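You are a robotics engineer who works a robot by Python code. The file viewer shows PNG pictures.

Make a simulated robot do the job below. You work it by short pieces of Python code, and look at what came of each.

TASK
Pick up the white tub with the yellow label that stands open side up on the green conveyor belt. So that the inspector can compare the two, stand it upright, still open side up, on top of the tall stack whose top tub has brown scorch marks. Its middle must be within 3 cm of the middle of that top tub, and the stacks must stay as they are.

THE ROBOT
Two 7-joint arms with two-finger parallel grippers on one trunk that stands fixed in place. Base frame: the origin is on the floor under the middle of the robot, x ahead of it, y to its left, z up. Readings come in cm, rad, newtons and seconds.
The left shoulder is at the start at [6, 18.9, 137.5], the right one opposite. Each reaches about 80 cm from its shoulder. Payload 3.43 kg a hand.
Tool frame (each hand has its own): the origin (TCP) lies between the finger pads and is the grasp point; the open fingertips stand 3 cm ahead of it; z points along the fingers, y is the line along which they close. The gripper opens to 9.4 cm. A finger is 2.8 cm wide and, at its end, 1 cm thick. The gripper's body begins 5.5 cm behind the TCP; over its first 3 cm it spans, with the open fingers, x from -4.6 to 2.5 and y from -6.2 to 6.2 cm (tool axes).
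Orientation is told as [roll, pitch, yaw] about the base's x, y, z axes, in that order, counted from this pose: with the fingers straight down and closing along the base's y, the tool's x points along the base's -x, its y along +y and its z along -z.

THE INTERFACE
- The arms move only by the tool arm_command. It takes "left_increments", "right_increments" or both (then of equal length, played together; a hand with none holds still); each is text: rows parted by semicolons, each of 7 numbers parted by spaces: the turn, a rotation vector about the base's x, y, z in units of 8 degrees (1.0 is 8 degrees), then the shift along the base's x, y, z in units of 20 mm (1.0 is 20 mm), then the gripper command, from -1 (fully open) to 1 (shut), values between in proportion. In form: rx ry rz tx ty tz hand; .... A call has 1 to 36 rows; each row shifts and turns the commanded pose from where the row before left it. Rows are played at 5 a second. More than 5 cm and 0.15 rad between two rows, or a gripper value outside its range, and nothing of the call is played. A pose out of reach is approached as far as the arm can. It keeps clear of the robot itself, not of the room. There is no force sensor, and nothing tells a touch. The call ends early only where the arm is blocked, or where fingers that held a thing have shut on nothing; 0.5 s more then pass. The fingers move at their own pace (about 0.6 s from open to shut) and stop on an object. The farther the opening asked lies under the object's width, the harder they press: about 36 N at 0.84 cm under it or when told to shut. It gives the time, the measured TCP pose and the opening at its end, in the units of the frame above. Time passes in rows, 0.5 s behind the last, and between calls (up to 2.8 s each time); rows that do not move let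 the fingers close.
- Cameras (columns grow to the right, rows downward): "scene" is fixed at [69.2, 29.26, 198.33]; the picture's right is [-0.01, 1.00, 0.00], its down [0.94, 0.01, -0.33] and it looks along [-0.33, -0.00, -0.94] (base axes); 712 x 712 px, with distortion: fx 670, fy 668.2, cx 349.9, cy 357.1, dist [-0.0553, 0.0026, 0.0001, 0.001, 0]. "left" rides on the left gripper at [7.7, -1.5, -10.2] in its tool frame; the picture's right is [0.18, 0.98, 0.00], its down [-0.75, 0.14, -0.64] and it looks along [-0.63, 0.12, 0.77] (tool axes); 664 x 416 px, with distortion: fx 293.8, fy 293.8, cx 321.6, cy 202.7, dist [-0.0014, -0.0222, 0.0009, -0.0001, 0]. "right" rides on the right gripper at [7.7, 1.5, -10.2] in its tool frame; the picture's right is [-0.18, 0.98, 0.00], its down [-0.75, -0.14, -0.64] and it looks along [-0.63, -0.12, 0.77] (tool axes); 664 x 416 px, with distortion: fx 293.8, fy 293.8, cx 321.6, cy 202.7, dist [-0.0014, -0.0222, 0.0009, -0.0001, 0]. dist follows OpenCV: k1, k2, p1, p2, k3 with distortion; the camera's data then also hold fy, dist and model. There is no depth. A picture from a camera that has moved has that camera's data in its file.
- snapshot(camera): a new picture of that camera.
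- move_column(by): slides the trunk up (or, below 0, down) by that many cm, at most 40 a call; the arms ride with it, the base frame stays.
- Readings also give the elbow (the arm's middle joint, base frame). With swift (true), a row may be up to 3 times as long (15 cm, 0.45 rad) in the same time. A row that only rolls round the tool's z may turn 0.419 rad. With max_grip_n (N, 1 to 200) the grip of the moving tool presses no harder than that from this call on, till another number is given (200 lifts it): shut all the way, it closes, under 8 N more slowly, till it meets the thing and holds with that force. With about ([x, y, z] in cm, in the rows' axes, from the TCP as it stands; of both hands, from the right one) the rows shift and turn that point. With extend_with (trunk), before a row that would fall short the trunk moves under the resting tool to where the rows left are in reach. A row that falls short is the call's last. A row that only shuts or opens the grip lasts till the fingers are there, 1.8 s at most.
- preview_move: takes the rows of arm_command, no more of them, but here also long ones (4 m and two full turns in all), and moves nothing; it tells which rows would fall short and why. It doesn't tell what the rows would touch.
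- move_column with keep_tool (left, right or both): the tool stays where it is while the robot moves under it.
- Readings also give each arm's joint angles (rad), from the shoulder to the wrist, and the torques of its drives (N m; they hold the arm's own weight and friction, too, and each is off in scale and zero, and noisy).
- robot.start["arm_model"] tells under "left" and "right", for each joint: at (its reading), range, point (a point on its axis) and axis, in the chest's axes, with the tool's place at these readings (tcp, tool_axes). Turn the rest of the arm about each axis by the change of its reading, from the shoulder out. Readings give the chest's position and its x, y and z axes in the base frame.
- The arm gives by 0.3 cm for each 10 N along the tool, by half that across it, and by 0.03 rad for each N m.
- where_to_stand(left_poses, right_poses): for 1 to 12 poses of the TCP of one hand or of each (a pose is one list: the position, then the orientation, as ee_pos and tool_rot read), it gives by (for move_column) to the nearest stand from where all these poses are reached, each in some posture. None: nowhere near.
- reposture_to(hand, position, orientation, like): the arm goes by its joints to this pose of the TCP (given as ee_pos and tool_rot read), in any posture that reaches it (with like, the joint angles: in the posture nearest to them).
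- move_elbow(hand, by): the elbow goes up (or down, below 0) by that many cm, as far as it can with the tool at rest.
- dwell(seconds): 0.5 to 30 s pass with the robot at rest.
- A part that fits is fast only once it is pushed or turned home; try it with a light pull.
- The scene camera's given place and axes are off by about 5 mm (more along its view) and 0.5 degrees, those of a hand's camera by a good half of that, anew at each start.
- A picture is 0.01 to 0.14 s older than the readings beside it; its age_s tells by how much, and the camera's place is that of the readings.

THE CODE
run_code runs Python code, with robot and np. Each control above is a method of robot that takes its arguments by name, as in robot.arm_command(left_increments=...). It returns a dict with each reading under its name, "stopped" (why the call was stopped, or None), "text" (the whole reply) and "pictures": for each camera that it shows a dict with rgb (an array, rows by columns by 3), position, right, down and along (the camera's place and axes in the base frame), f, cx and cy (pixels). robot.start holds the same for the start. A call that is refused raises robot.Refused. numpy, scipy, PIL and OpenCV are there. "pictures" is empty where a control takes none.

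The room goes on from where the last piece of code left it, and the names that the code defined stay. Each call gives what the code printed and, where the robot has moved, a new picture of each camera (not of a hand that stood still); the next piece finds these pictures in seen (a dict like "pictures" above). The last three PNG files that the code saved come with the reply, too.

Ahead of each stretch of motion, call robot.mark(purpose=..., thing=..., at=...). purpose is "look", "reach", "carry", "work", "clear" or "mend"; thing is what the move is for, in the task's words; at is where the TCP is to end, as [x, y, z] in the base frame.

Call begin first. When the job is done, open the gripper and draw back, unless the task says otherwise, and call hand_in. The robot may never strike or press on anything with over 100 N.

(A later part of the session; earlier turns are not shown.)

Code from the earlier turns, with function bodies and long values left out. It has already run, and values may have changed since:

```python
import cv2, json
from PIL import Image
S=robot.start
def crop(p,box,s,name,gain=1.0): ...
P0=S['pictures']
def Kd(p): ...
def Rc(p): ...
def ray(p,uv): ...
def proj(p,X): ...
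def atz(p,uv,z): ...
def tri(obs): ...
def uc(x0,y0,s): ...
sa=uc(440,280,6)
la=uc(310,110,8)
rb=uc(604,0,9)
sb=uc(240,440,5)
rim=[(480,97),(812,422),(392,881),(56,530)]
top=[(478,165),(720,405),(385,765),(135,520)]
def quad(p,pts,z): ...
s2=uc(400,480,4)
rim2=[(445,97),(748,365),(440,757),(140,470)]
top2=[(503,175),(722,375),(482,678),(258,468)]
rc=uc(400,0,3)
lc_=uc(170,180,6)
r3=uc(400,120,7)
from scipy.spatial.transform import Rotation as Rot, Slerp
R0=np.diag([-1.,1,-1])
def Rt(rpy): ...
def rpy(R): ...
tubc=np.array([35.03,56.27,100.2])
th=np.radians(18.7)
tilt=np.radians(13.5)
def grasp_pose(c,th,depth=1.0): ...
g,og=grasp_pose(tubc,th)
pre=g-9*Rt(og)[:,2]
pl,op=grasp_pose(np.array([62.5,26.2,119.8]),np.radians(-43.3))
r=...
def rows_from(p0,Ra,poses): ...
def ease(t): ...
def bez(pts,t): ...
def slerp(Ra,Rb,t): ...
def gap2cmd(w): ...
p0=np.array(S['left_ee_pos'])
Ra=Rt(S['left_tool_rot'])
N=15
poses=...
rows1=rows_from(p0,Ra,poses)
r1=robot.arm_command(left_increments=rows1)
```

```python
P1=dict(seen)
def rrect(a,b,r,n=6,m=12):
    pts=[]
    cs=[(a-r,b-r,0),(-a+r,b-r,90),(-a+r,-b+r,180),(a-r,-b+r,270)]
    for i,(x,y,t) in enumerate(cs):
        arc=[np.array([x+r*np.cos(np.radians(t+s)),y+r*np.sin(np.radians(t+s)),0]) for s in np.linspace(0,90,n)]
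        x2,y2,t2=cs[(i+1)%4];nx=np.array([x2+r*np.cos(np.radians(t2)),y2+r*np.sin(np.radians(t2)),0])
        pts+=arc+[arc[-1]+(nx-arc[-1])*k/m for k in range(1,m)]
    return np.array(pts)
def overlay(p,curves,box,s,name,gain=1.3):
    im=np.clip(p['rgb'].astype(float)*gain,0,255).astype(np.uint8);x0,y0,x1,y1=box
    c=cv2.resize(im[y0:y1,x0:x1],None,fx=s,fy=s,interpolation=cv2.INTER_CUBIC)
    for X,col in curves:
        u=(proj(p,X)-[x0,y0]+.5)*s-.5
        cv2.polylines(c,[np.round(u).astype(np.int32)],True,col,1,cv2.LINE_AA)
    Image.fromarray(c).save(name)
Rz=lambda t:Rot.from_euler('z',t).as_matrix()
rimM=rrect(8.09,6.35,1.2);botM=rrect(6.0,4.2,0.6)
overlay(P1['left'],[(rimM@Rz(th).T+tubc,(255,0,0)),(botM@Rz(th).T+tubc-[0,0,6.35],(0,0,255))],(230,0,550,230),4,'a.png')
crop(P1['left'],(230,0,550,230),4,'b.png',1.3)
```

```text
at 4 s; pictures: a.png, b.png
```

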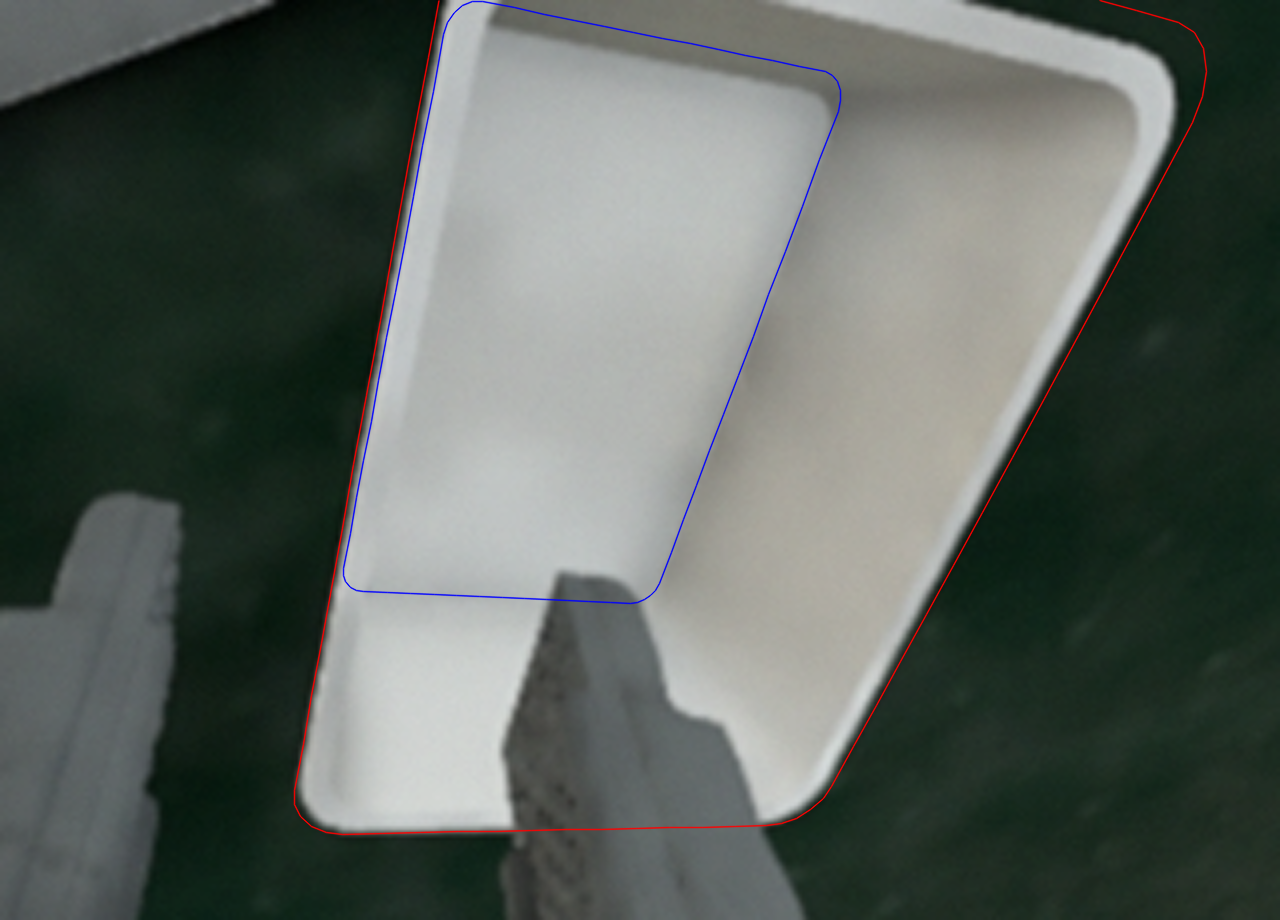

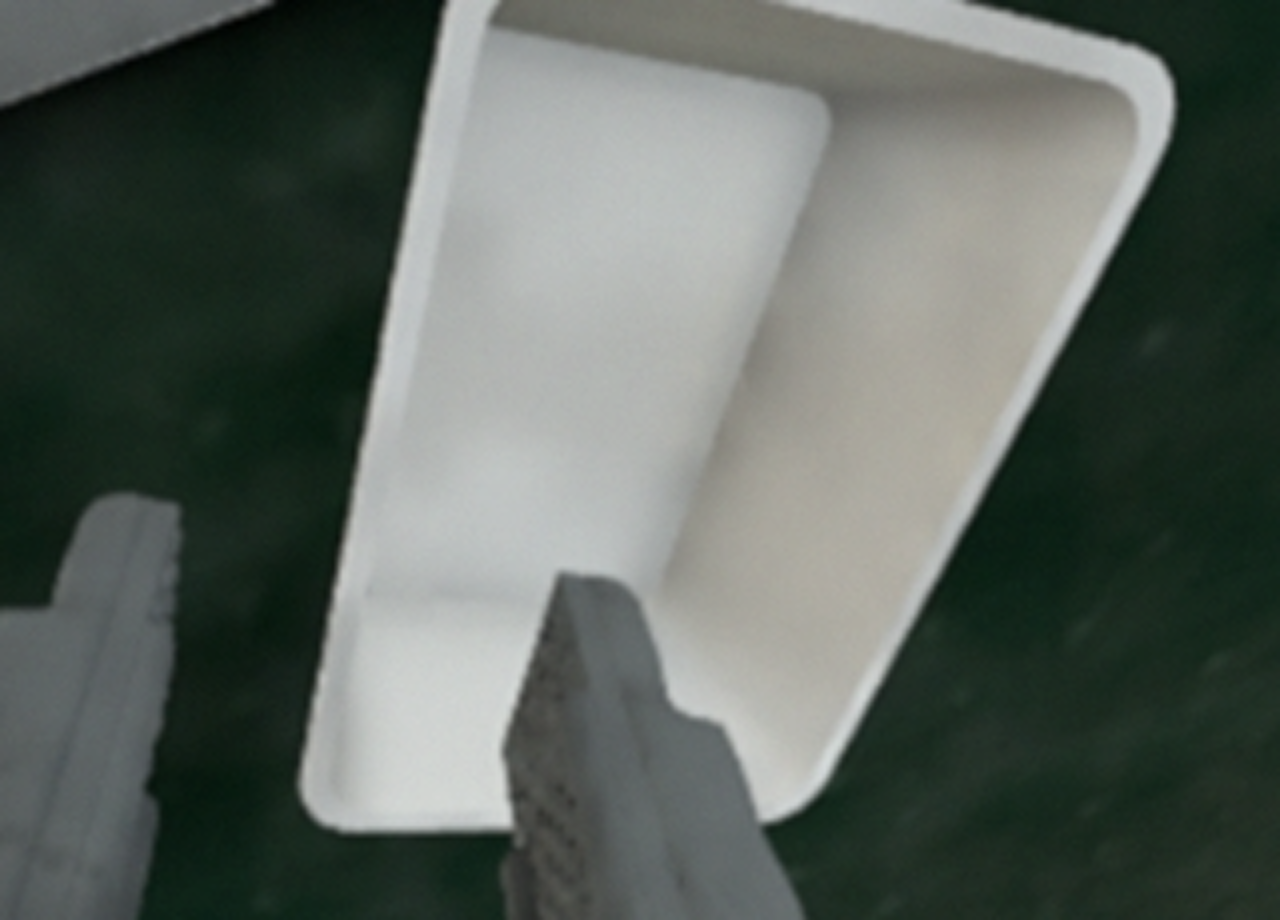

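```python
from scipy.optimize import least_squares
from scipy.ndimage import map_coordinates
def adj(p,d):
    q=dict(p);R=Rc(p);q['position']=p['position']+R.T@d[:3]
    R2=Rot.from_rotvec(d[3:]).as_matrix()@R;q['right'],q['down'],q['along']=R2;return q
def normals(u):
    t=np.roll(u,-1,0)-np.roll(u,1,0);t/=np.linalg.norm(t,axis=1)[:,None];n=np.c_[t[:,1],-t[:,0]]
    if np.sum((u-u.mean(0))*n)<0:n=-n
    return n
def edges(p,X,w=6,dark=55,bright=95,ok=None):
    G=p['rgb'].astype(float)[...,0];u=proj(p,X);n=normals(u);s=np.arange(-w-3,w+3.01,.25);out=[]
    for i in range(len(u)):
        q=u[i]+s[:,None]*n[i]
        if u[i].min()<2 or u[i,0]>G.shape[1]-3 or u[i,1]>G.shape[0]-3: continue
        if ok is not None and not ok(u[i],i): continue
        v=map_coordinates(G,[q[:,1],q[:,0]],order=1,mode='nearest');gr=v[:-4]-v[4:];k=np.argmax(gr[10:-10])+12
        hi,lo=v[k-8],v[k+9]
        if hi>bright and lo<dark:
            mid=(hi+lo)/2;j=k-8+np.argmax(v[k-8:k+10]<mid);ss=s[j-1]+.25*(v[j-1]-mid)/(v[j-1]-v[j])
            out.append((i,u[i]+ss*n[i],n[i]))
    return np.array([o[0] for o in out],int),np.array([o[1] for o in out]).reshape(-1,2),np.array([o[2] for o in out]).reshape(-1,2)
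sig={'scene':np.array([.4,.4,.7,.007,.007,.007]),'left':np.array([.2,.2,.3,.004,.004,.004]),'right':np.array([.2,.2,.3,.004,.004,.004])}
def tubrim(x): return rrect(x[4],x[5],x[6])@Rz(x[3]).T+x[:3]
def cal(x): return {'scene':x[7:13],'left':x[13:19],'right':x[19:25]}
views=[('scene',P0['scene'],None),('left',P0['left'],lambda u,i:not(u[1]<142 and 335<u[0]<392) and not(u[0]>396 and u[1]>175)),('left',P1['left'],lambda u,i:not(354<u[0]<424 and u[1]>190)),('right',P0['right'],lambda u,i:u[1]>80)]
x=np.r_[35.3,56.3,99.8,th,8.05,6.3,1.2,np.zeros(18)]
for it in range(4):
    E=[edges(adj(p,cal(x)[k]),tubrim(x),w=8 if it==0 else 3,ok=ok) for k,p,ok in views]
    def res(x):
        r=[np.sum((proj(adj(p,cal(x)[k]),tubrim(x))[I]-U)*Nn,1)/0.7 for (k,p,ok),(I,U,Nn) in zip(views,E)]
        return np.concatenate(r+[cal(x)[k]/sig[k] for k in sig])
    f=least_squares(res,x,loss='soft_l1');x=f.x
    print([len(e[0]) for e in E],x[:7],np.degrees(x[3]),np.std(f.fun))
print({k:np.r_[v[:3],np.degrees(v[3:])] for k,v in cal(x).items()})
xt=x.copy();CAL=cal(xt);Et=E
L1=adj(P1['left'],CAL['left']);L0=adj(P0['left'],CAL['left']);SC=adj(P0['scene'],CAL['scene']);RR=adj(P0['right'],CAL['right'])
l1=uc(230,0,4)
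loc=lambda X:(X-xt[:3])@Rz(xt[3])
X,e=tri([(L1,l1(840,95)),(SC,sa(515,310))]);print('floor',loc(X),e)
X,e=tri([(L1,l1(657,603)),(SC,sa(685,700)),(L0,la(600,560))]);print('floor',loc(X),e)
for uv in [(470,100),(420,350),(1100,240),(900,630)]: print('inner',loc(atz(L1,l1(*uv),xt[2])))
for z in (6.4,6.8,7.2): print(z,'bottom outer',loc(atz(L0,la(420,155),xt[2]-z)),loc(atz(RR,rb(217,300),xt[2]-z)),loc(atz(RR,rb(222,540),xt[2]-z)))
```

```text
[58, 48, 44, 6] [34.82 56.62 99.49  0.33  8.14  6.42  1.61] 18.711170839089 0.6444940813662317
[58, 47, 45, 7] [34.88 56.59 99.48  0.33  8.13  6.42  1.52] 18.687853308075397 0.32798534389618716
[58, 47, 46, 7] [34.89 56.59 99.5   0.33  8.13  6.42  1.52] 18.693282020162215 0.325034009931724
[58, 47, 46, 7] [34.89 56.59 99.5   0.33  8.13  6.42  1.52] 18.695614020355734 0.3270916063669298
{'scene': array([-0.05, -0.  , -0.62,  0.1 , -0.07,  0.21]), 'left': array([ 0.03, -0.44, -0.21, -0.01, -0.16, -0.01]), 'right': array([ 0.11,  0.1 , -0.22,  0.06, -0.33, -0.19])}
floor [-6.08  4.51 -6.74] [array([ 0.5, -0.2]), array([-0.1,  0.3])]
floor [ 5.99  4.35 -6.34] [array([-1.4,  1.2]), array([-0.3, -0.5]), array([ 0.6, -0.3])]
inner [-5.71 -5.78  0.  ]
inner [-2.18 -5.75  0.  ]
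inner [-5.35  6.03  0.  ]
inner [2.59 6.21 0.  ]
6.4 bottom outer [-6.27  0.05 -6.4 ] [ 0.82 -4.46 -6.4 ] [ 5.7  -4.28 -6.4 ]
6.8 bottom outer [-6.07  0.08 -6.8 ] [ 1.06 -4.15 -6.8 ] [ 5.98 -3.97 -6.8 ]
7.2 bottom outer [-5.87  0.12 -7.2 ] [ 1.3  -3.85 -7.2 ] [ 6.25 -3.66 -7.2 ]
at 4 s; pictures: none, as the robot has not moved
```

```python
tilt=np.radians(12.5)
g,og=grasp_pose(xt[:3],xt[3],1.0);print(g,og)
def cur(r): return np.array(r['left_ee_pos']),Rt(r['left_tool_rot'])
p0,Ra=cur(r1);N=7
poses=[(bez([p0,g-4*Rt(og)[:,2],g],ease(i/N)),slerp(Ra,Rt(og),ease(i/N)),gap2cmd(4.5)) for i in range(1,N+1)]
poses+=[(g,Rt(og),1.0)]
robot.mark(purpose='reach',thing='white tub with the yellow label',at=[float(v) for v in g])
r2=robot.arm_command(left_increments=rows_from(p0,Ra,poses),max_grip_n=22);print(r2['text'])
```

```text
[36.76 51.06 98.52] [np.float64(0.2181661564992912), 0, np.float64(0.3263000203372217)]
clock: 7.5
left_ee_pos: [36.92, 51.1, 98.64]
left_tool_rot: [0.229, -0.002, 0.329]
left_finger_gap: 0.98
left_joint angles: [0.709, 1.147, 0.255, 1.419, -0.754, 0.311, 0.344]
left_joint torques: [-0.65, -15.41, -7.55, -2.96, -0.08, -0.01, 0.0]
left_elbow: [29.42, 38.89, 142.81]
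right_ee_pos: [28.48, 3.35, 134.64]
right_tool_rot: [-0.002, 0.003, 0.001]
right_finger_gap: 9.42
right_joint angles: [-0.778, 0.091, 0.08, 2.033, 0.0, 0.939, 0.778]
right_joint torques: [0.46, -8.6, -7.38, -4.03, 0.01, 0.04, 0.06]
right_elbow: [11.85, -13.61, 168.16]
left joints allow a turn about the tool's z of: [3.316, -2.967]
trunk travel left (down, up): [-94.7, 4.3]
chest position: [0.15, 0.23, 137.34]
chest axes: [[1.0, 0.0, -0.001], [0.0, 1.0, -0.0014], [0.001, 0.0014, 1.0]]
at 8 s; pictures: scene, left
```

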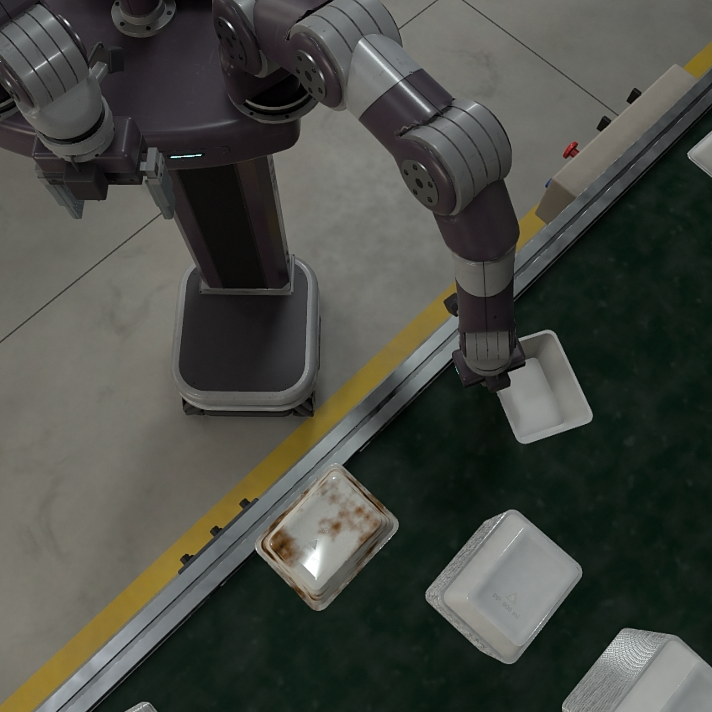

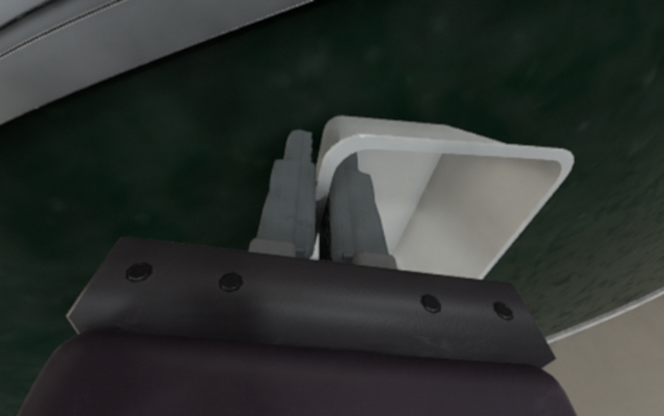

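```python
P2=dict(seen)
crop(P2['left'],(240,90,600,300),4,'a.png',1.4)
crop(P2['scene'],(440,300,620,460),6,'b.png',1.4)
print(P2['left']['age_s'],P2['scene']['age_s'])
q=robot.snapshot(camera='right');P2['right']=q['pictures']['right'];print(q['text'])
crop(P2['right'],(584,0,664,130),8,'c.png',1.0)
```

```text
0.017 0.046
taken
at 8 s; pictures: a.png, b.png, c.png
```

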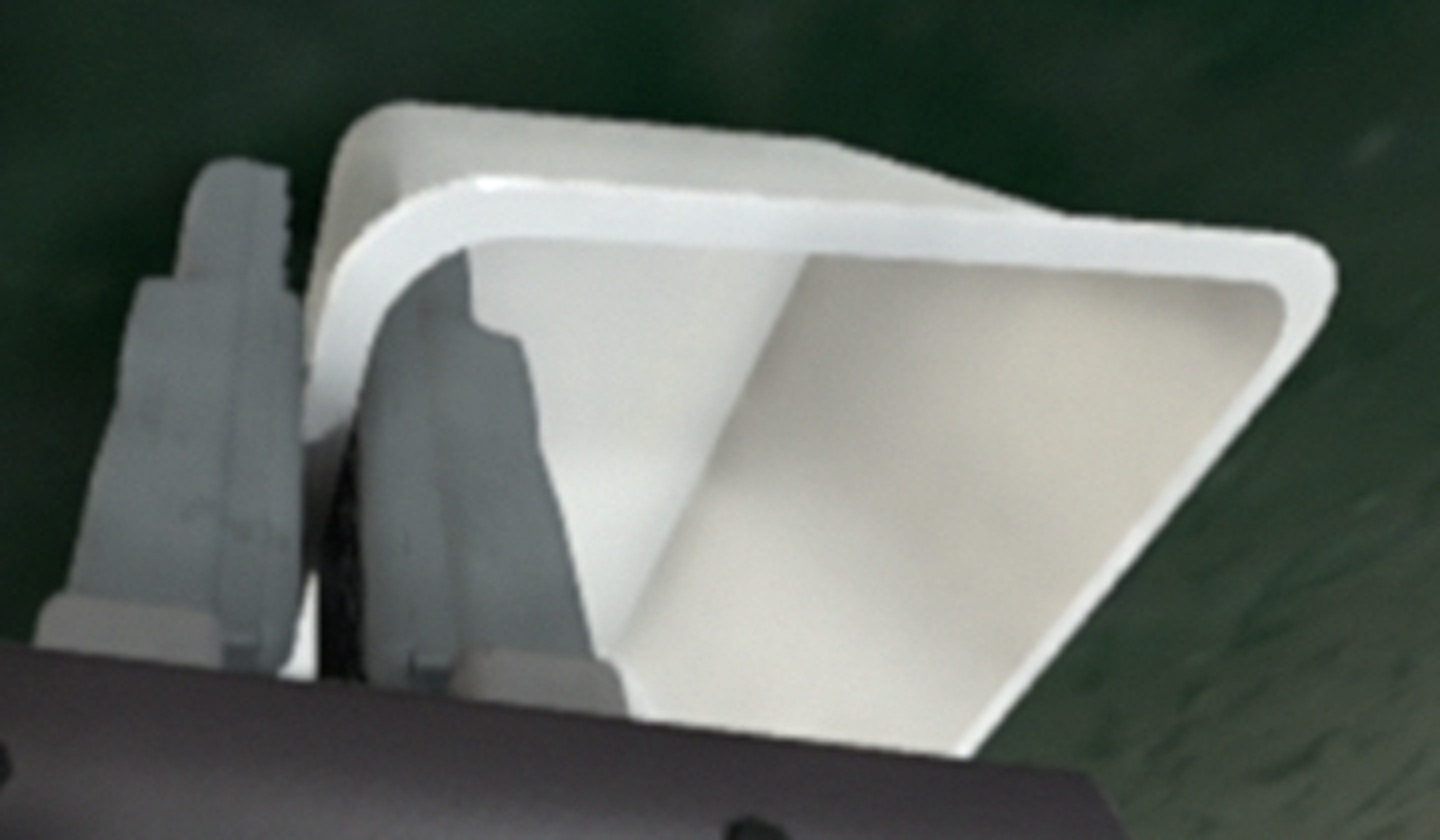

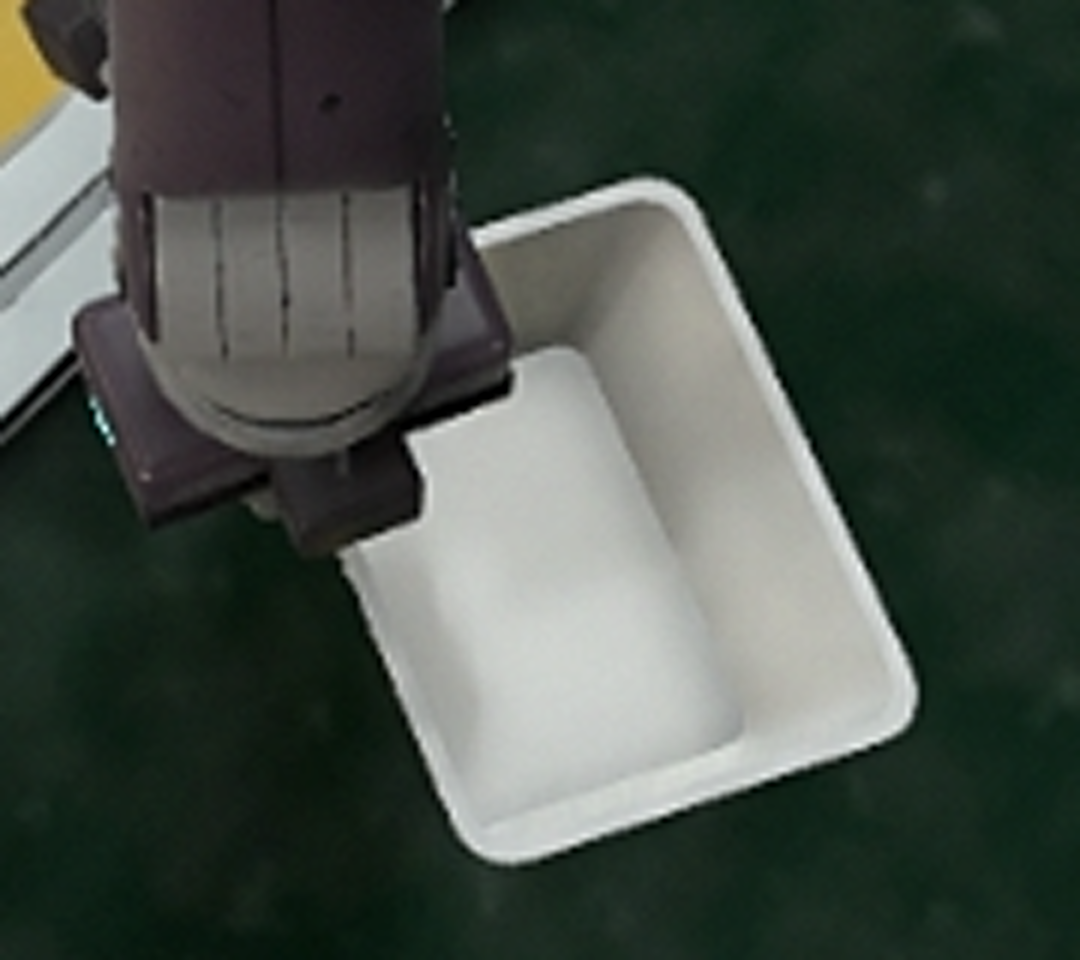

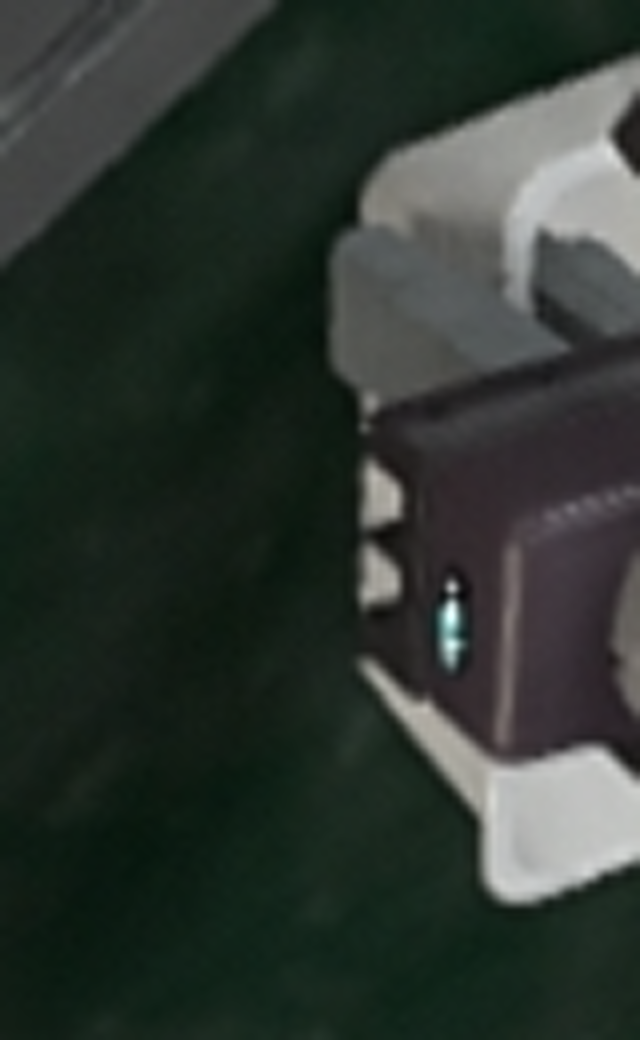

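```python
RIM=rrect(xt[4],xt[5],xt[6],m=20)
def posed(y,M=RIM): return M@Rot.from_euler('xyz',y[3:6]).as_matrix().T+y[:3]
def fitpose(y,views,ws=(8,4,3,3),M=RIM,**kw):
    y=np.array(y,float)
    for w in ws:
        E=[edges(p,posed(y,M),w=w,ok=ok,**kw) for p,ok in views]
        f=least_squares(lambda y:np.concatenate([np.sum((proj(p,posed(y,M))[I]-U)*Nn,1)/.7 for (p,ok),(I,U,Nn) in zip(views,E)]),y,loss='soft_l1');y=f.x
    print([len(e[0]) for e in E],y[:3],np.degrees(y[3:]),'rms',np.std(f.fun)*.7)
    return y
L2=adj(P2['left'],CAL['left']);S2=adj(P2['scene'],CAL['scene']);R2=adj(P2['right'],CAL['right'])
y0=np.r_[xt[:3]+Rz(xt[3])@[4.5,0.3,0],0,0,xt[3]]
okS=lambda u,i: u[0]>524 or u[1]>396
ya=fitpose(y0,[(S2,okS)])
okL=lambda u,i: u[0]>512 or (u[0]>484 and 200<u[1]<272)
y2=fitpose(ya,[(S2,okS),(L2,okL),(R2,lambda u,i:u[1]>104)],ws=(20,8,4,3))
BOT=rrect(6.1,4.4,0.8)-[0,0,6.65]
overlay(L2,[(posed(y2),(255,0,0)),(posed(y2,BOT),(0,0,255))],(240,90,600,300),4,'a.png')
overlay(S2,[(posed(y2),(255,0,0)),(posed(y2,BOT),(0,0,255))],(440,300,620,460),6,'b.png')
overlay(R2,[(posed(y2),(255,0,0)),(posed(y2,BOT),(0,0,255))],(584,0,664,130),8,'c.png',1.0)
```

```text
[73] [39.17 58.12 99.39] [ 0.13 -0.95 18.72] rms 0.0908766648009376
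[72, 23, 9] [39.13 58.08 99.43] [ 1.23 -1.69 18.95] rms 0.3926601113414476
at 8 s; pictures: a.png, b.png, c.png
```

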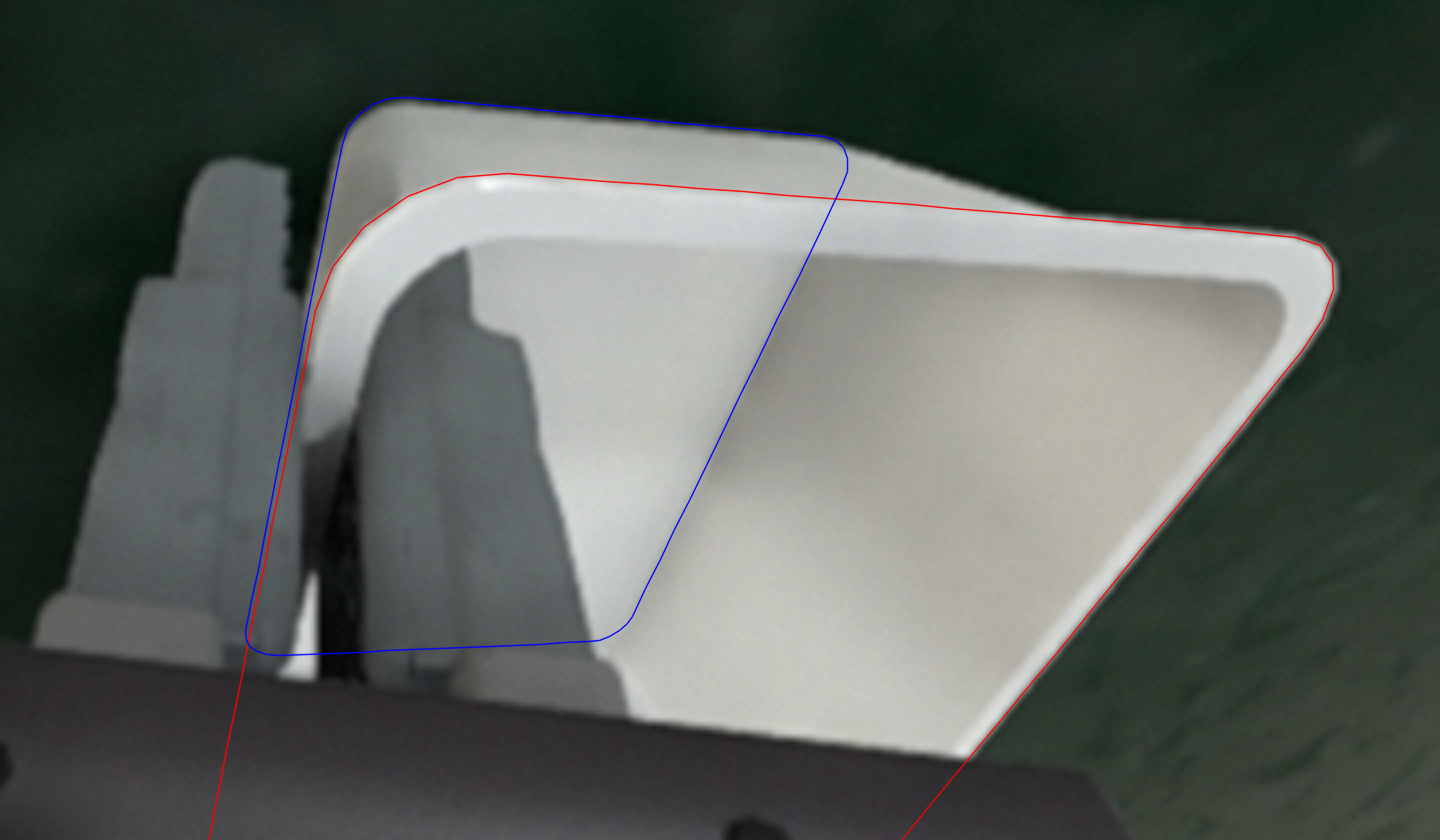

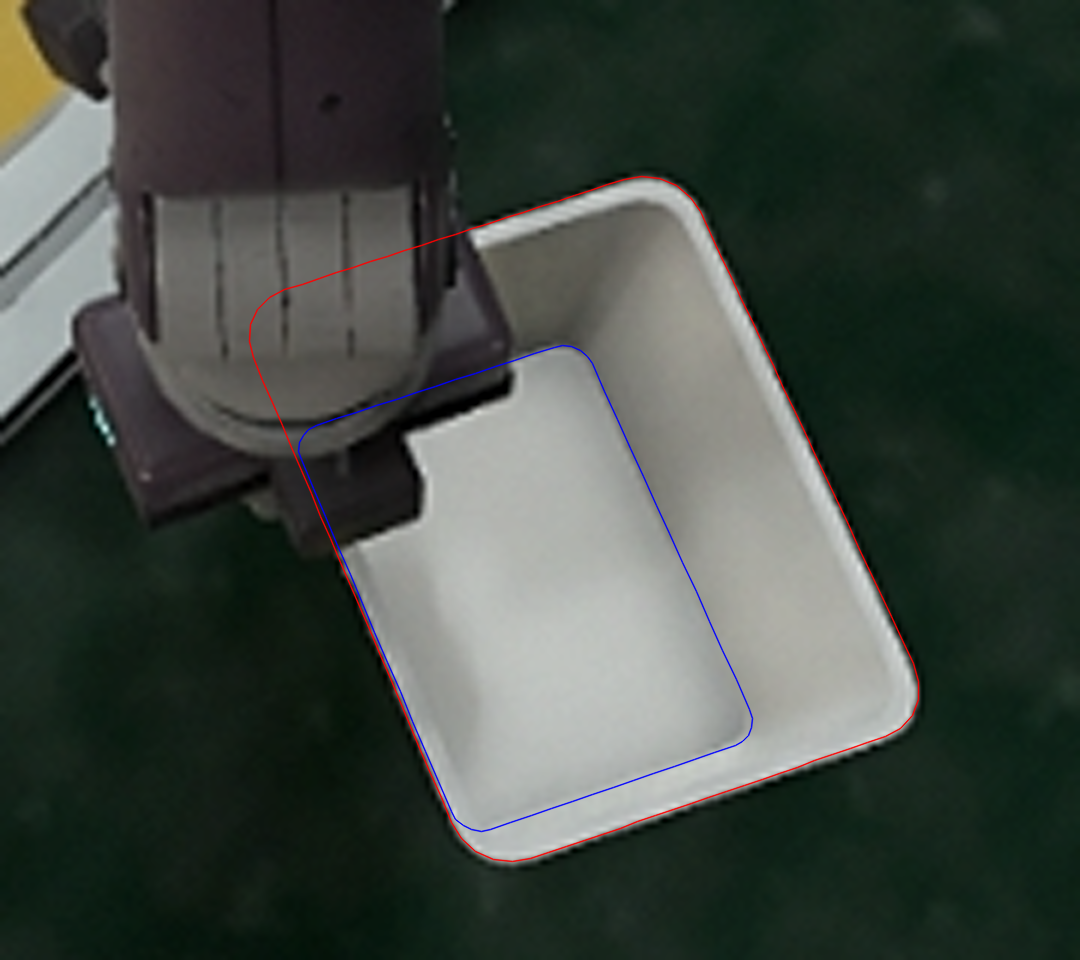

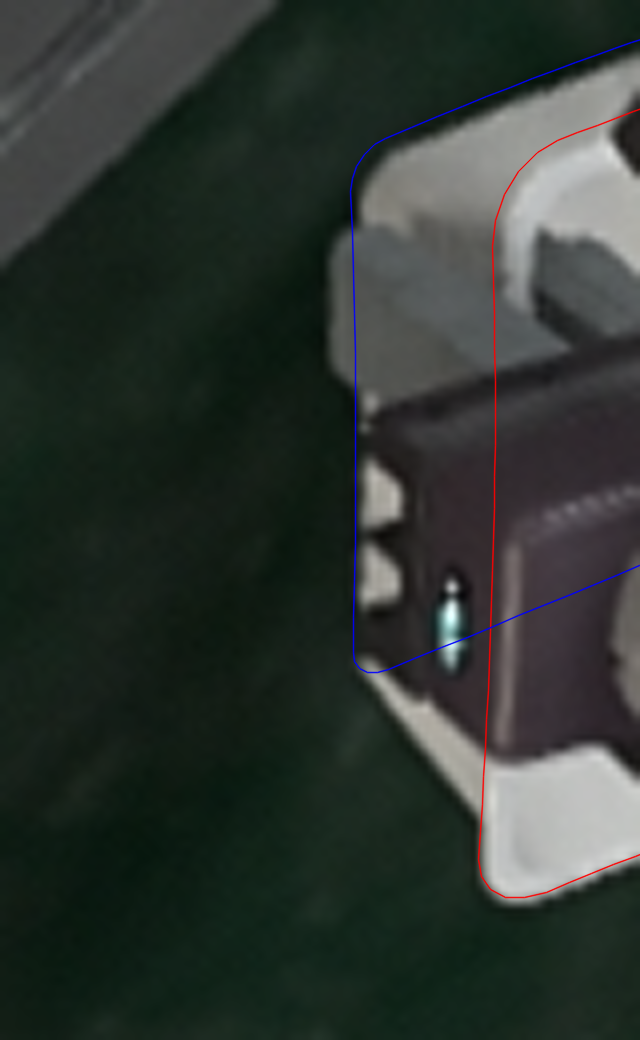

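```python
def fitflat(y,views,ws=(5,3,3),M=RIM,**kw):
    y=np.array(y,float);full=lambda y:np.r_[y[:3],0,0,y[3]]
    for w in ws:
        E=[edges(p,posed(full(y),M),w=w,ok=ok,**kw) for p,ok in views]
        f=least_squares(lambda y:np.concatenate([np.sum((proj(p,posed(full(y),M))[I]-U)*Nn,1)/.7 for (p,ok),(I,U,Nn) in zip(views,E)]),y,loss='soft_l1');y=f.x
    print([len(e[0]) for e in E],y[:3],np.degrees(y[3:]),'rms',np.std(f.fun)*.7)
    return full(y)
ys=fitflat([62.5,26.3,105.6,np.radians(-43.3)],[(SC,None),(S2,None)])
TOP=rrect(6.1,4.4,0.8)+[0,0,6.65]
overlay(S2,[(posed(ys),(255,0,0)),(posed(ys,TOP),(0,0,255))],(240,440,420,630),5,'a.png')
p2,Rg=cur(r2)
Rtub=Rz(y2[5]);relp=Rg.T@(y2[:3]-p2);relR=Rg.T@Rtub;print('tub in tool',relp)
def tcp_for(c,yaw,relp,relR):
    R=Rz(yaw)@relR.T;return np.array(c)-R@relp,R
pl,Rp=tcp_for(ys[:3]+[0,0,13.3],ys[5],relp,relR);print(pl,rpy(Rp))
hov=pl+[0,0,4]
lift=p2+[0.3,-0.3,8]
N=6;posesA=[(p2+(lift-p2)*ease(i/N),Rg,1.0) for i in range(1,N+1)]
def carry(p0,Ra,hov,Rp,N=20):
    return [(bez([p0,np.r_[p0[:2]+[1,-1],hov[2]+3],np.r_[0.65*hov[:2]+0.35*p0[:2],hov[2]+5],hov+[0,0,3],hov],ease(i/N)),slerp(Ra,Rp,ease(i/N)),1.0) for i in range(1,N+1)]
posesB=carry(lift,Rg,hov,Rp)
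for q,R,_ in posesB: print(q,'tub bottom',q+R@relp-[0,0,6.65])
print(robot.preview_move(left_increments=rows_from(p2,Rg,posesA+posesB+[(pl,Rp,1.0)]))['text'])
```

```text
[56, 57] [ 62.71  26.24 106.51] [-43.38] rms 0.20467536277162302
tub in tool [-4.35  5.92  0.58]
[ 55.5   24.96 119.02] [ 0.23 -0.   -0.76]
[ 37.25  50.77 107.11] tub bottom [ 39.5   57.74 101.25]
[ 37.35  50.65 108.48] tub bottom [ 39.75  57.57 102.62]
[ 37.6   50.33 110.56] tub bottom [ 40.22  57.17 104.7 ]
[ 38.09  49.68 113.14] tub bottom [ 41.01  56.39 107.28]
[ 38.9   48.57 115.92] tub bottom [ 42.19  55.11 110.06]
[ 40.08  46.92 118.64] tub bottom [ 43.79  53.24 112.78]
[ 41.63  44.74 121.06] tub bottom [ 45.79  50.76 115.2 ]
[ 43.49  42.1  123.03] tub bottom [ 48.1   47.78 117.17]
[ 45.54  39.18 124.47] tub bottom [ 50.61  44.45 118.61]
[ 47.64  36.17 125.37] tub bottom [ 53.14  41.   119.51]
[ 49.64  33.31 125.78] tub bottom [ 55.53  37.66 119.92]
[ 51.41  30.78 125.81] tub bottom [ 57.65  34.62 119.95]
[ 52.87  28.71 125.55] tub bottom [ 59.38  32.05 119.69]
[ 53.96  27.15 125.11] tub bottom [ 60.7   30.   119.25]
[ 54.71  26.08 124.61] tub bottom [ 61.62  28.49 118.75]
[ 55.16  25.44 124.1 ] tub bottom [ 62.2   27.47 118.24]
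[ 55.39  25.11 123.65] tub bottom [ 62.51  26.83 117.79]
[ 55.48  24.99 123.31] tub bottom [ 62.65  26.46 117.45]
[ 55.5   24.96 123.09] tub bottom [ 62.7   26.29 117.23]
[ 55.5   24.96 123.02] tub bottom [ 62.71  26.24 117.16]
every row is in reach
at 8 s; pictures: scene, a.png
```

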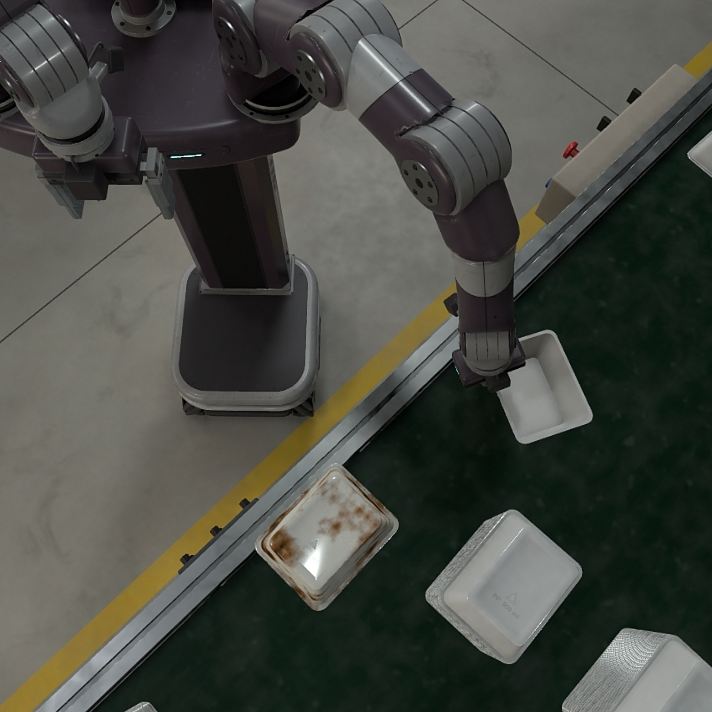

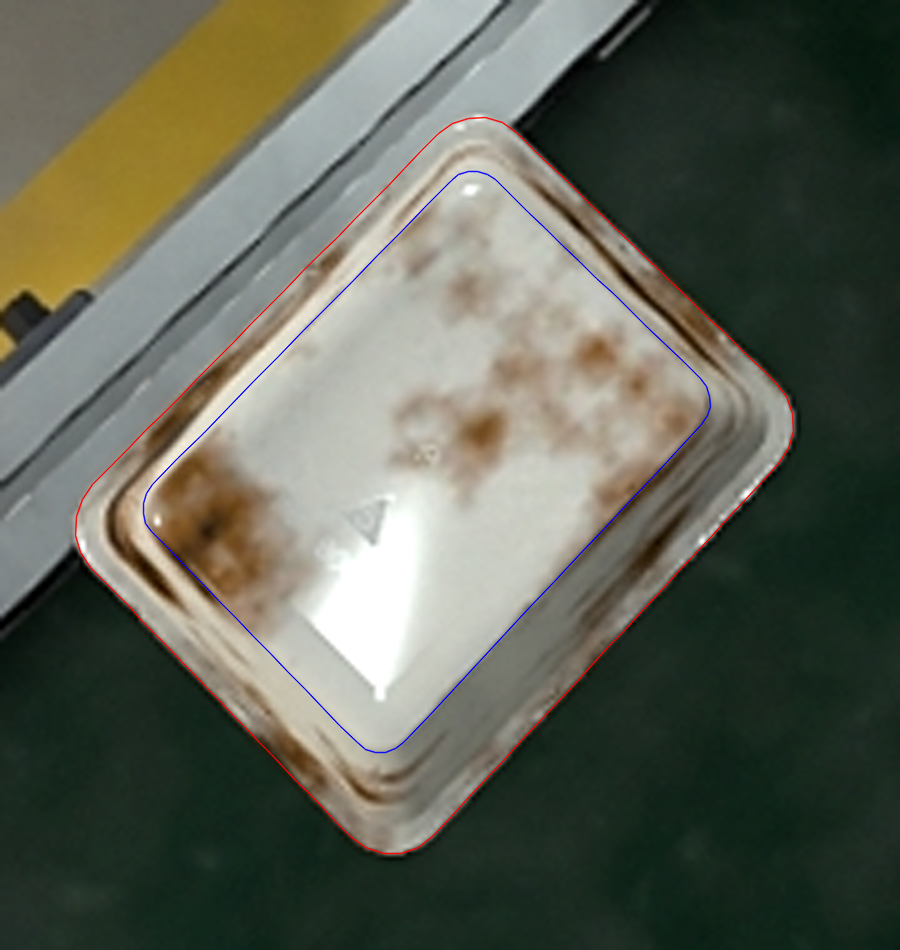

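```python
robot.mark(purpose='carry',thing='white tub with the yellow label',at=[float(v) for v in pl])
r3=robot.arm_command(left_increments=rows_from(p2,Rg,posesA));print(r3['text'])
```

```text
clock: 9.1
left_ee_pos: [37.31, 50.74, 106.72]
left_tool_rot: [0.227, -0.004, 0.329]
left_finger_gap: 0.97
left_joint angles: [0.696, 0.939, 0.208, 1.593, -0.606, 0.375, 0.199]
left_joint torques: [-0.51, -14.66, -8.17, -3.59, -0.04, 0.09, -0.07]
left_elbow: [28.24, 37.37, 150.16]
right_ee_pos: [28.49, 3.35, 134.64]
right_tool_rot: [-0.002, 0.003, 0.001]
right_finger_gap: 9.42
right_joint angles: [-0.778, 0.091, 0.08, 2.033, 0.0, 0.941, 0.778]
right_joint torques: [0.14, -9.32, -7.23, -3.91, -0.03, 0.0, 0.08]
right_elbow: [11.85, -13.61, 168.16]
left joints allow a turn about the tool's z of: [3.142, -2.967]
trunk travel left (down, up): [-94.7, 4.3]
chest position: [0.16, 0.23, 137.33]
chest axes: [[1.0, 0.0, -0.0011], [0.0, 1.0, -0.0014], [0.0011, 0.0014, 1.0]]
at 9 s; pictures: scene, left
```

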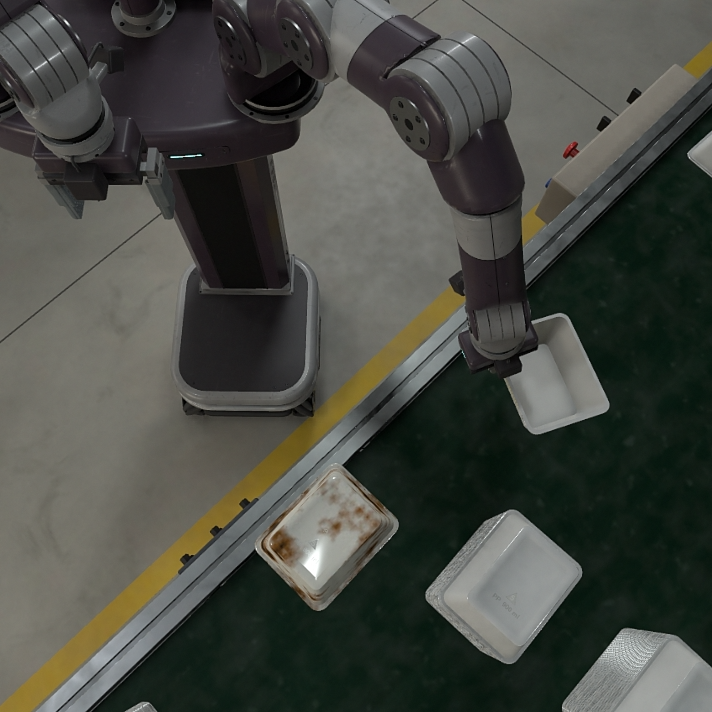

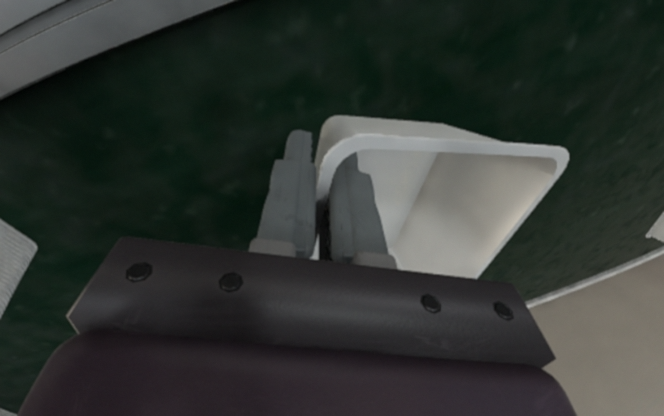

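```python
P3=dict(seen);L3=adj(P3['left'],CAL['left']);S3=adj(P3['scene'],CAL['scene'])
p3,R3=cur(r3)
y3=fitpose(y2+np.r_[p3-p2,0,0,0],[(S3,lambda u,i:u[0]>538 or u[1]>382),(L3,okL)])
print(R3.T@(y3[:3]-p3))
robot.mark(purpose='carry',thing='white tub with the yellow label',at=[float(v) for v in pl])
r4=robot.arm_command(left_increments=rows_from(p3,R3,carry(p3,R3,hov,Rp)));print(r4['text'])
```

```text
[71, 22] [ 39.33  57.84 106.58] [ 4.22 -1.3  18.98] rms 0.6500181463323189
[-4.21  5.87  1.51]
clock: 13.3
left_ee_pos: [55.35, 25.09, 122.69]
left_tool_rot: [0.227, -0.001, -0.756]
left_finger_gap: 0.97
left_joint angles: [0.058, 0.719, 0.035, 1.56, -0.251, 0.675, -0.628]
left_joint torques: [0.03, -14.84, -8.56, -5.06, -0.17, -0.28, -0.02]
left_elbow: [29.87, 20.22, 158.62]
right_ee_pos: [28.43, 3.36, 134.52]
right_tool_rot: [-0.002, 0.003, 0.001]
right_finger_gap: 9.42
right_joint angles: [-0.782, 0.091, 0.079, 2.032, -0.002, 0.941, 0.782]
right_joint torques: [0.11, -8.89, -7.34, -4.3, -0.03, 0.03, 0.08]
right_elbow: [11.32, -13.41, 168.19]
left joints allow a turn about the tool's z of: [2.269, -3.491]
trunk travel left (down, up): [-94.7, 4.3]
chest position: [0.22, 0.03, 137.52]
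chest axes: [[1.0, 0.0, -0.0015], [0.0, 1.0, -0.0006], [0.0015, 0.0006, 1.0]]
at 13 s; pictures: scene, left
```

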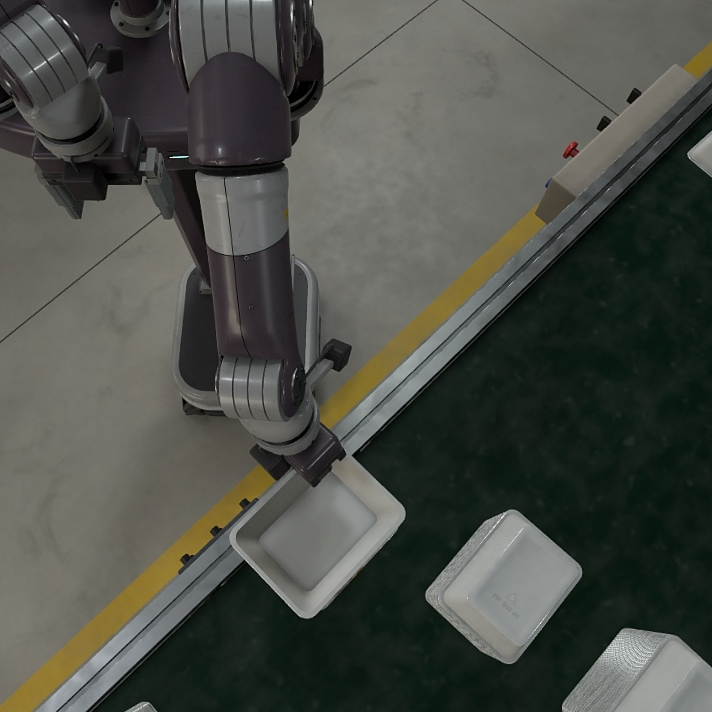

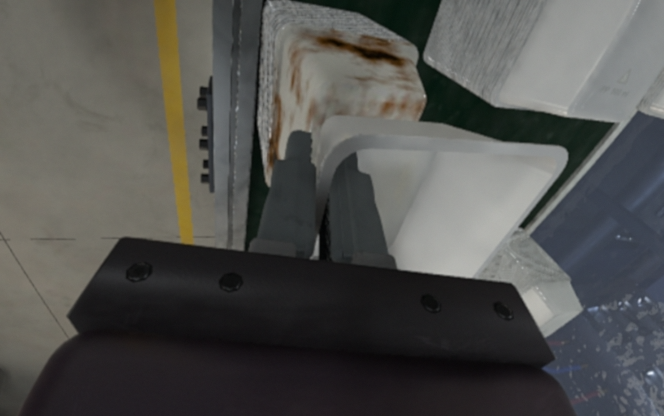

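```python
P4=dict(seen);L4=adj(P4['left'],CAL['left']);S4=adj(P4['scene'],CAL['scene'])
P4['right']=robot.snapshot(camera='right')['pictures']['right'];R4c=adj(P4['right'],CAL['right'])
p4,R4=cur(r4)
def carry_pose(y,pa,Ra,pb,Rb): return np.r_[pb+Rb@Ra.T@(y[:3]-pa),Rot.from_matrix(Rb@Ra.T@Rot.from_euler('xyz',y[3:]).as_matrix()).as_euler('xyz')]
y4=carry_pose(y2,p2,Rg,p4,R4);print(y4[:3],np.degrees(y4[3:]))
cv=[(posed(y4),(255,0,0)),(posed(y4,BOT),(0,0,255)),(posed(ys),(0,255,0)),(posed(ys,TOP),(0,255,255))]
overlay(L4,cv,(230,0,600,300),4,'a.png',1.1)
overlay(S4,cv,(215,430,425,630),5,'b.png')
overlay(R4c,cv,(380,120,664,400),4,'c.png',1.0)
```

```text
[ 62.55  26.4  123.46] [  1.11  -1.63 -43.22]
at 13 s; pictures: a.png, b.png, c.png
```

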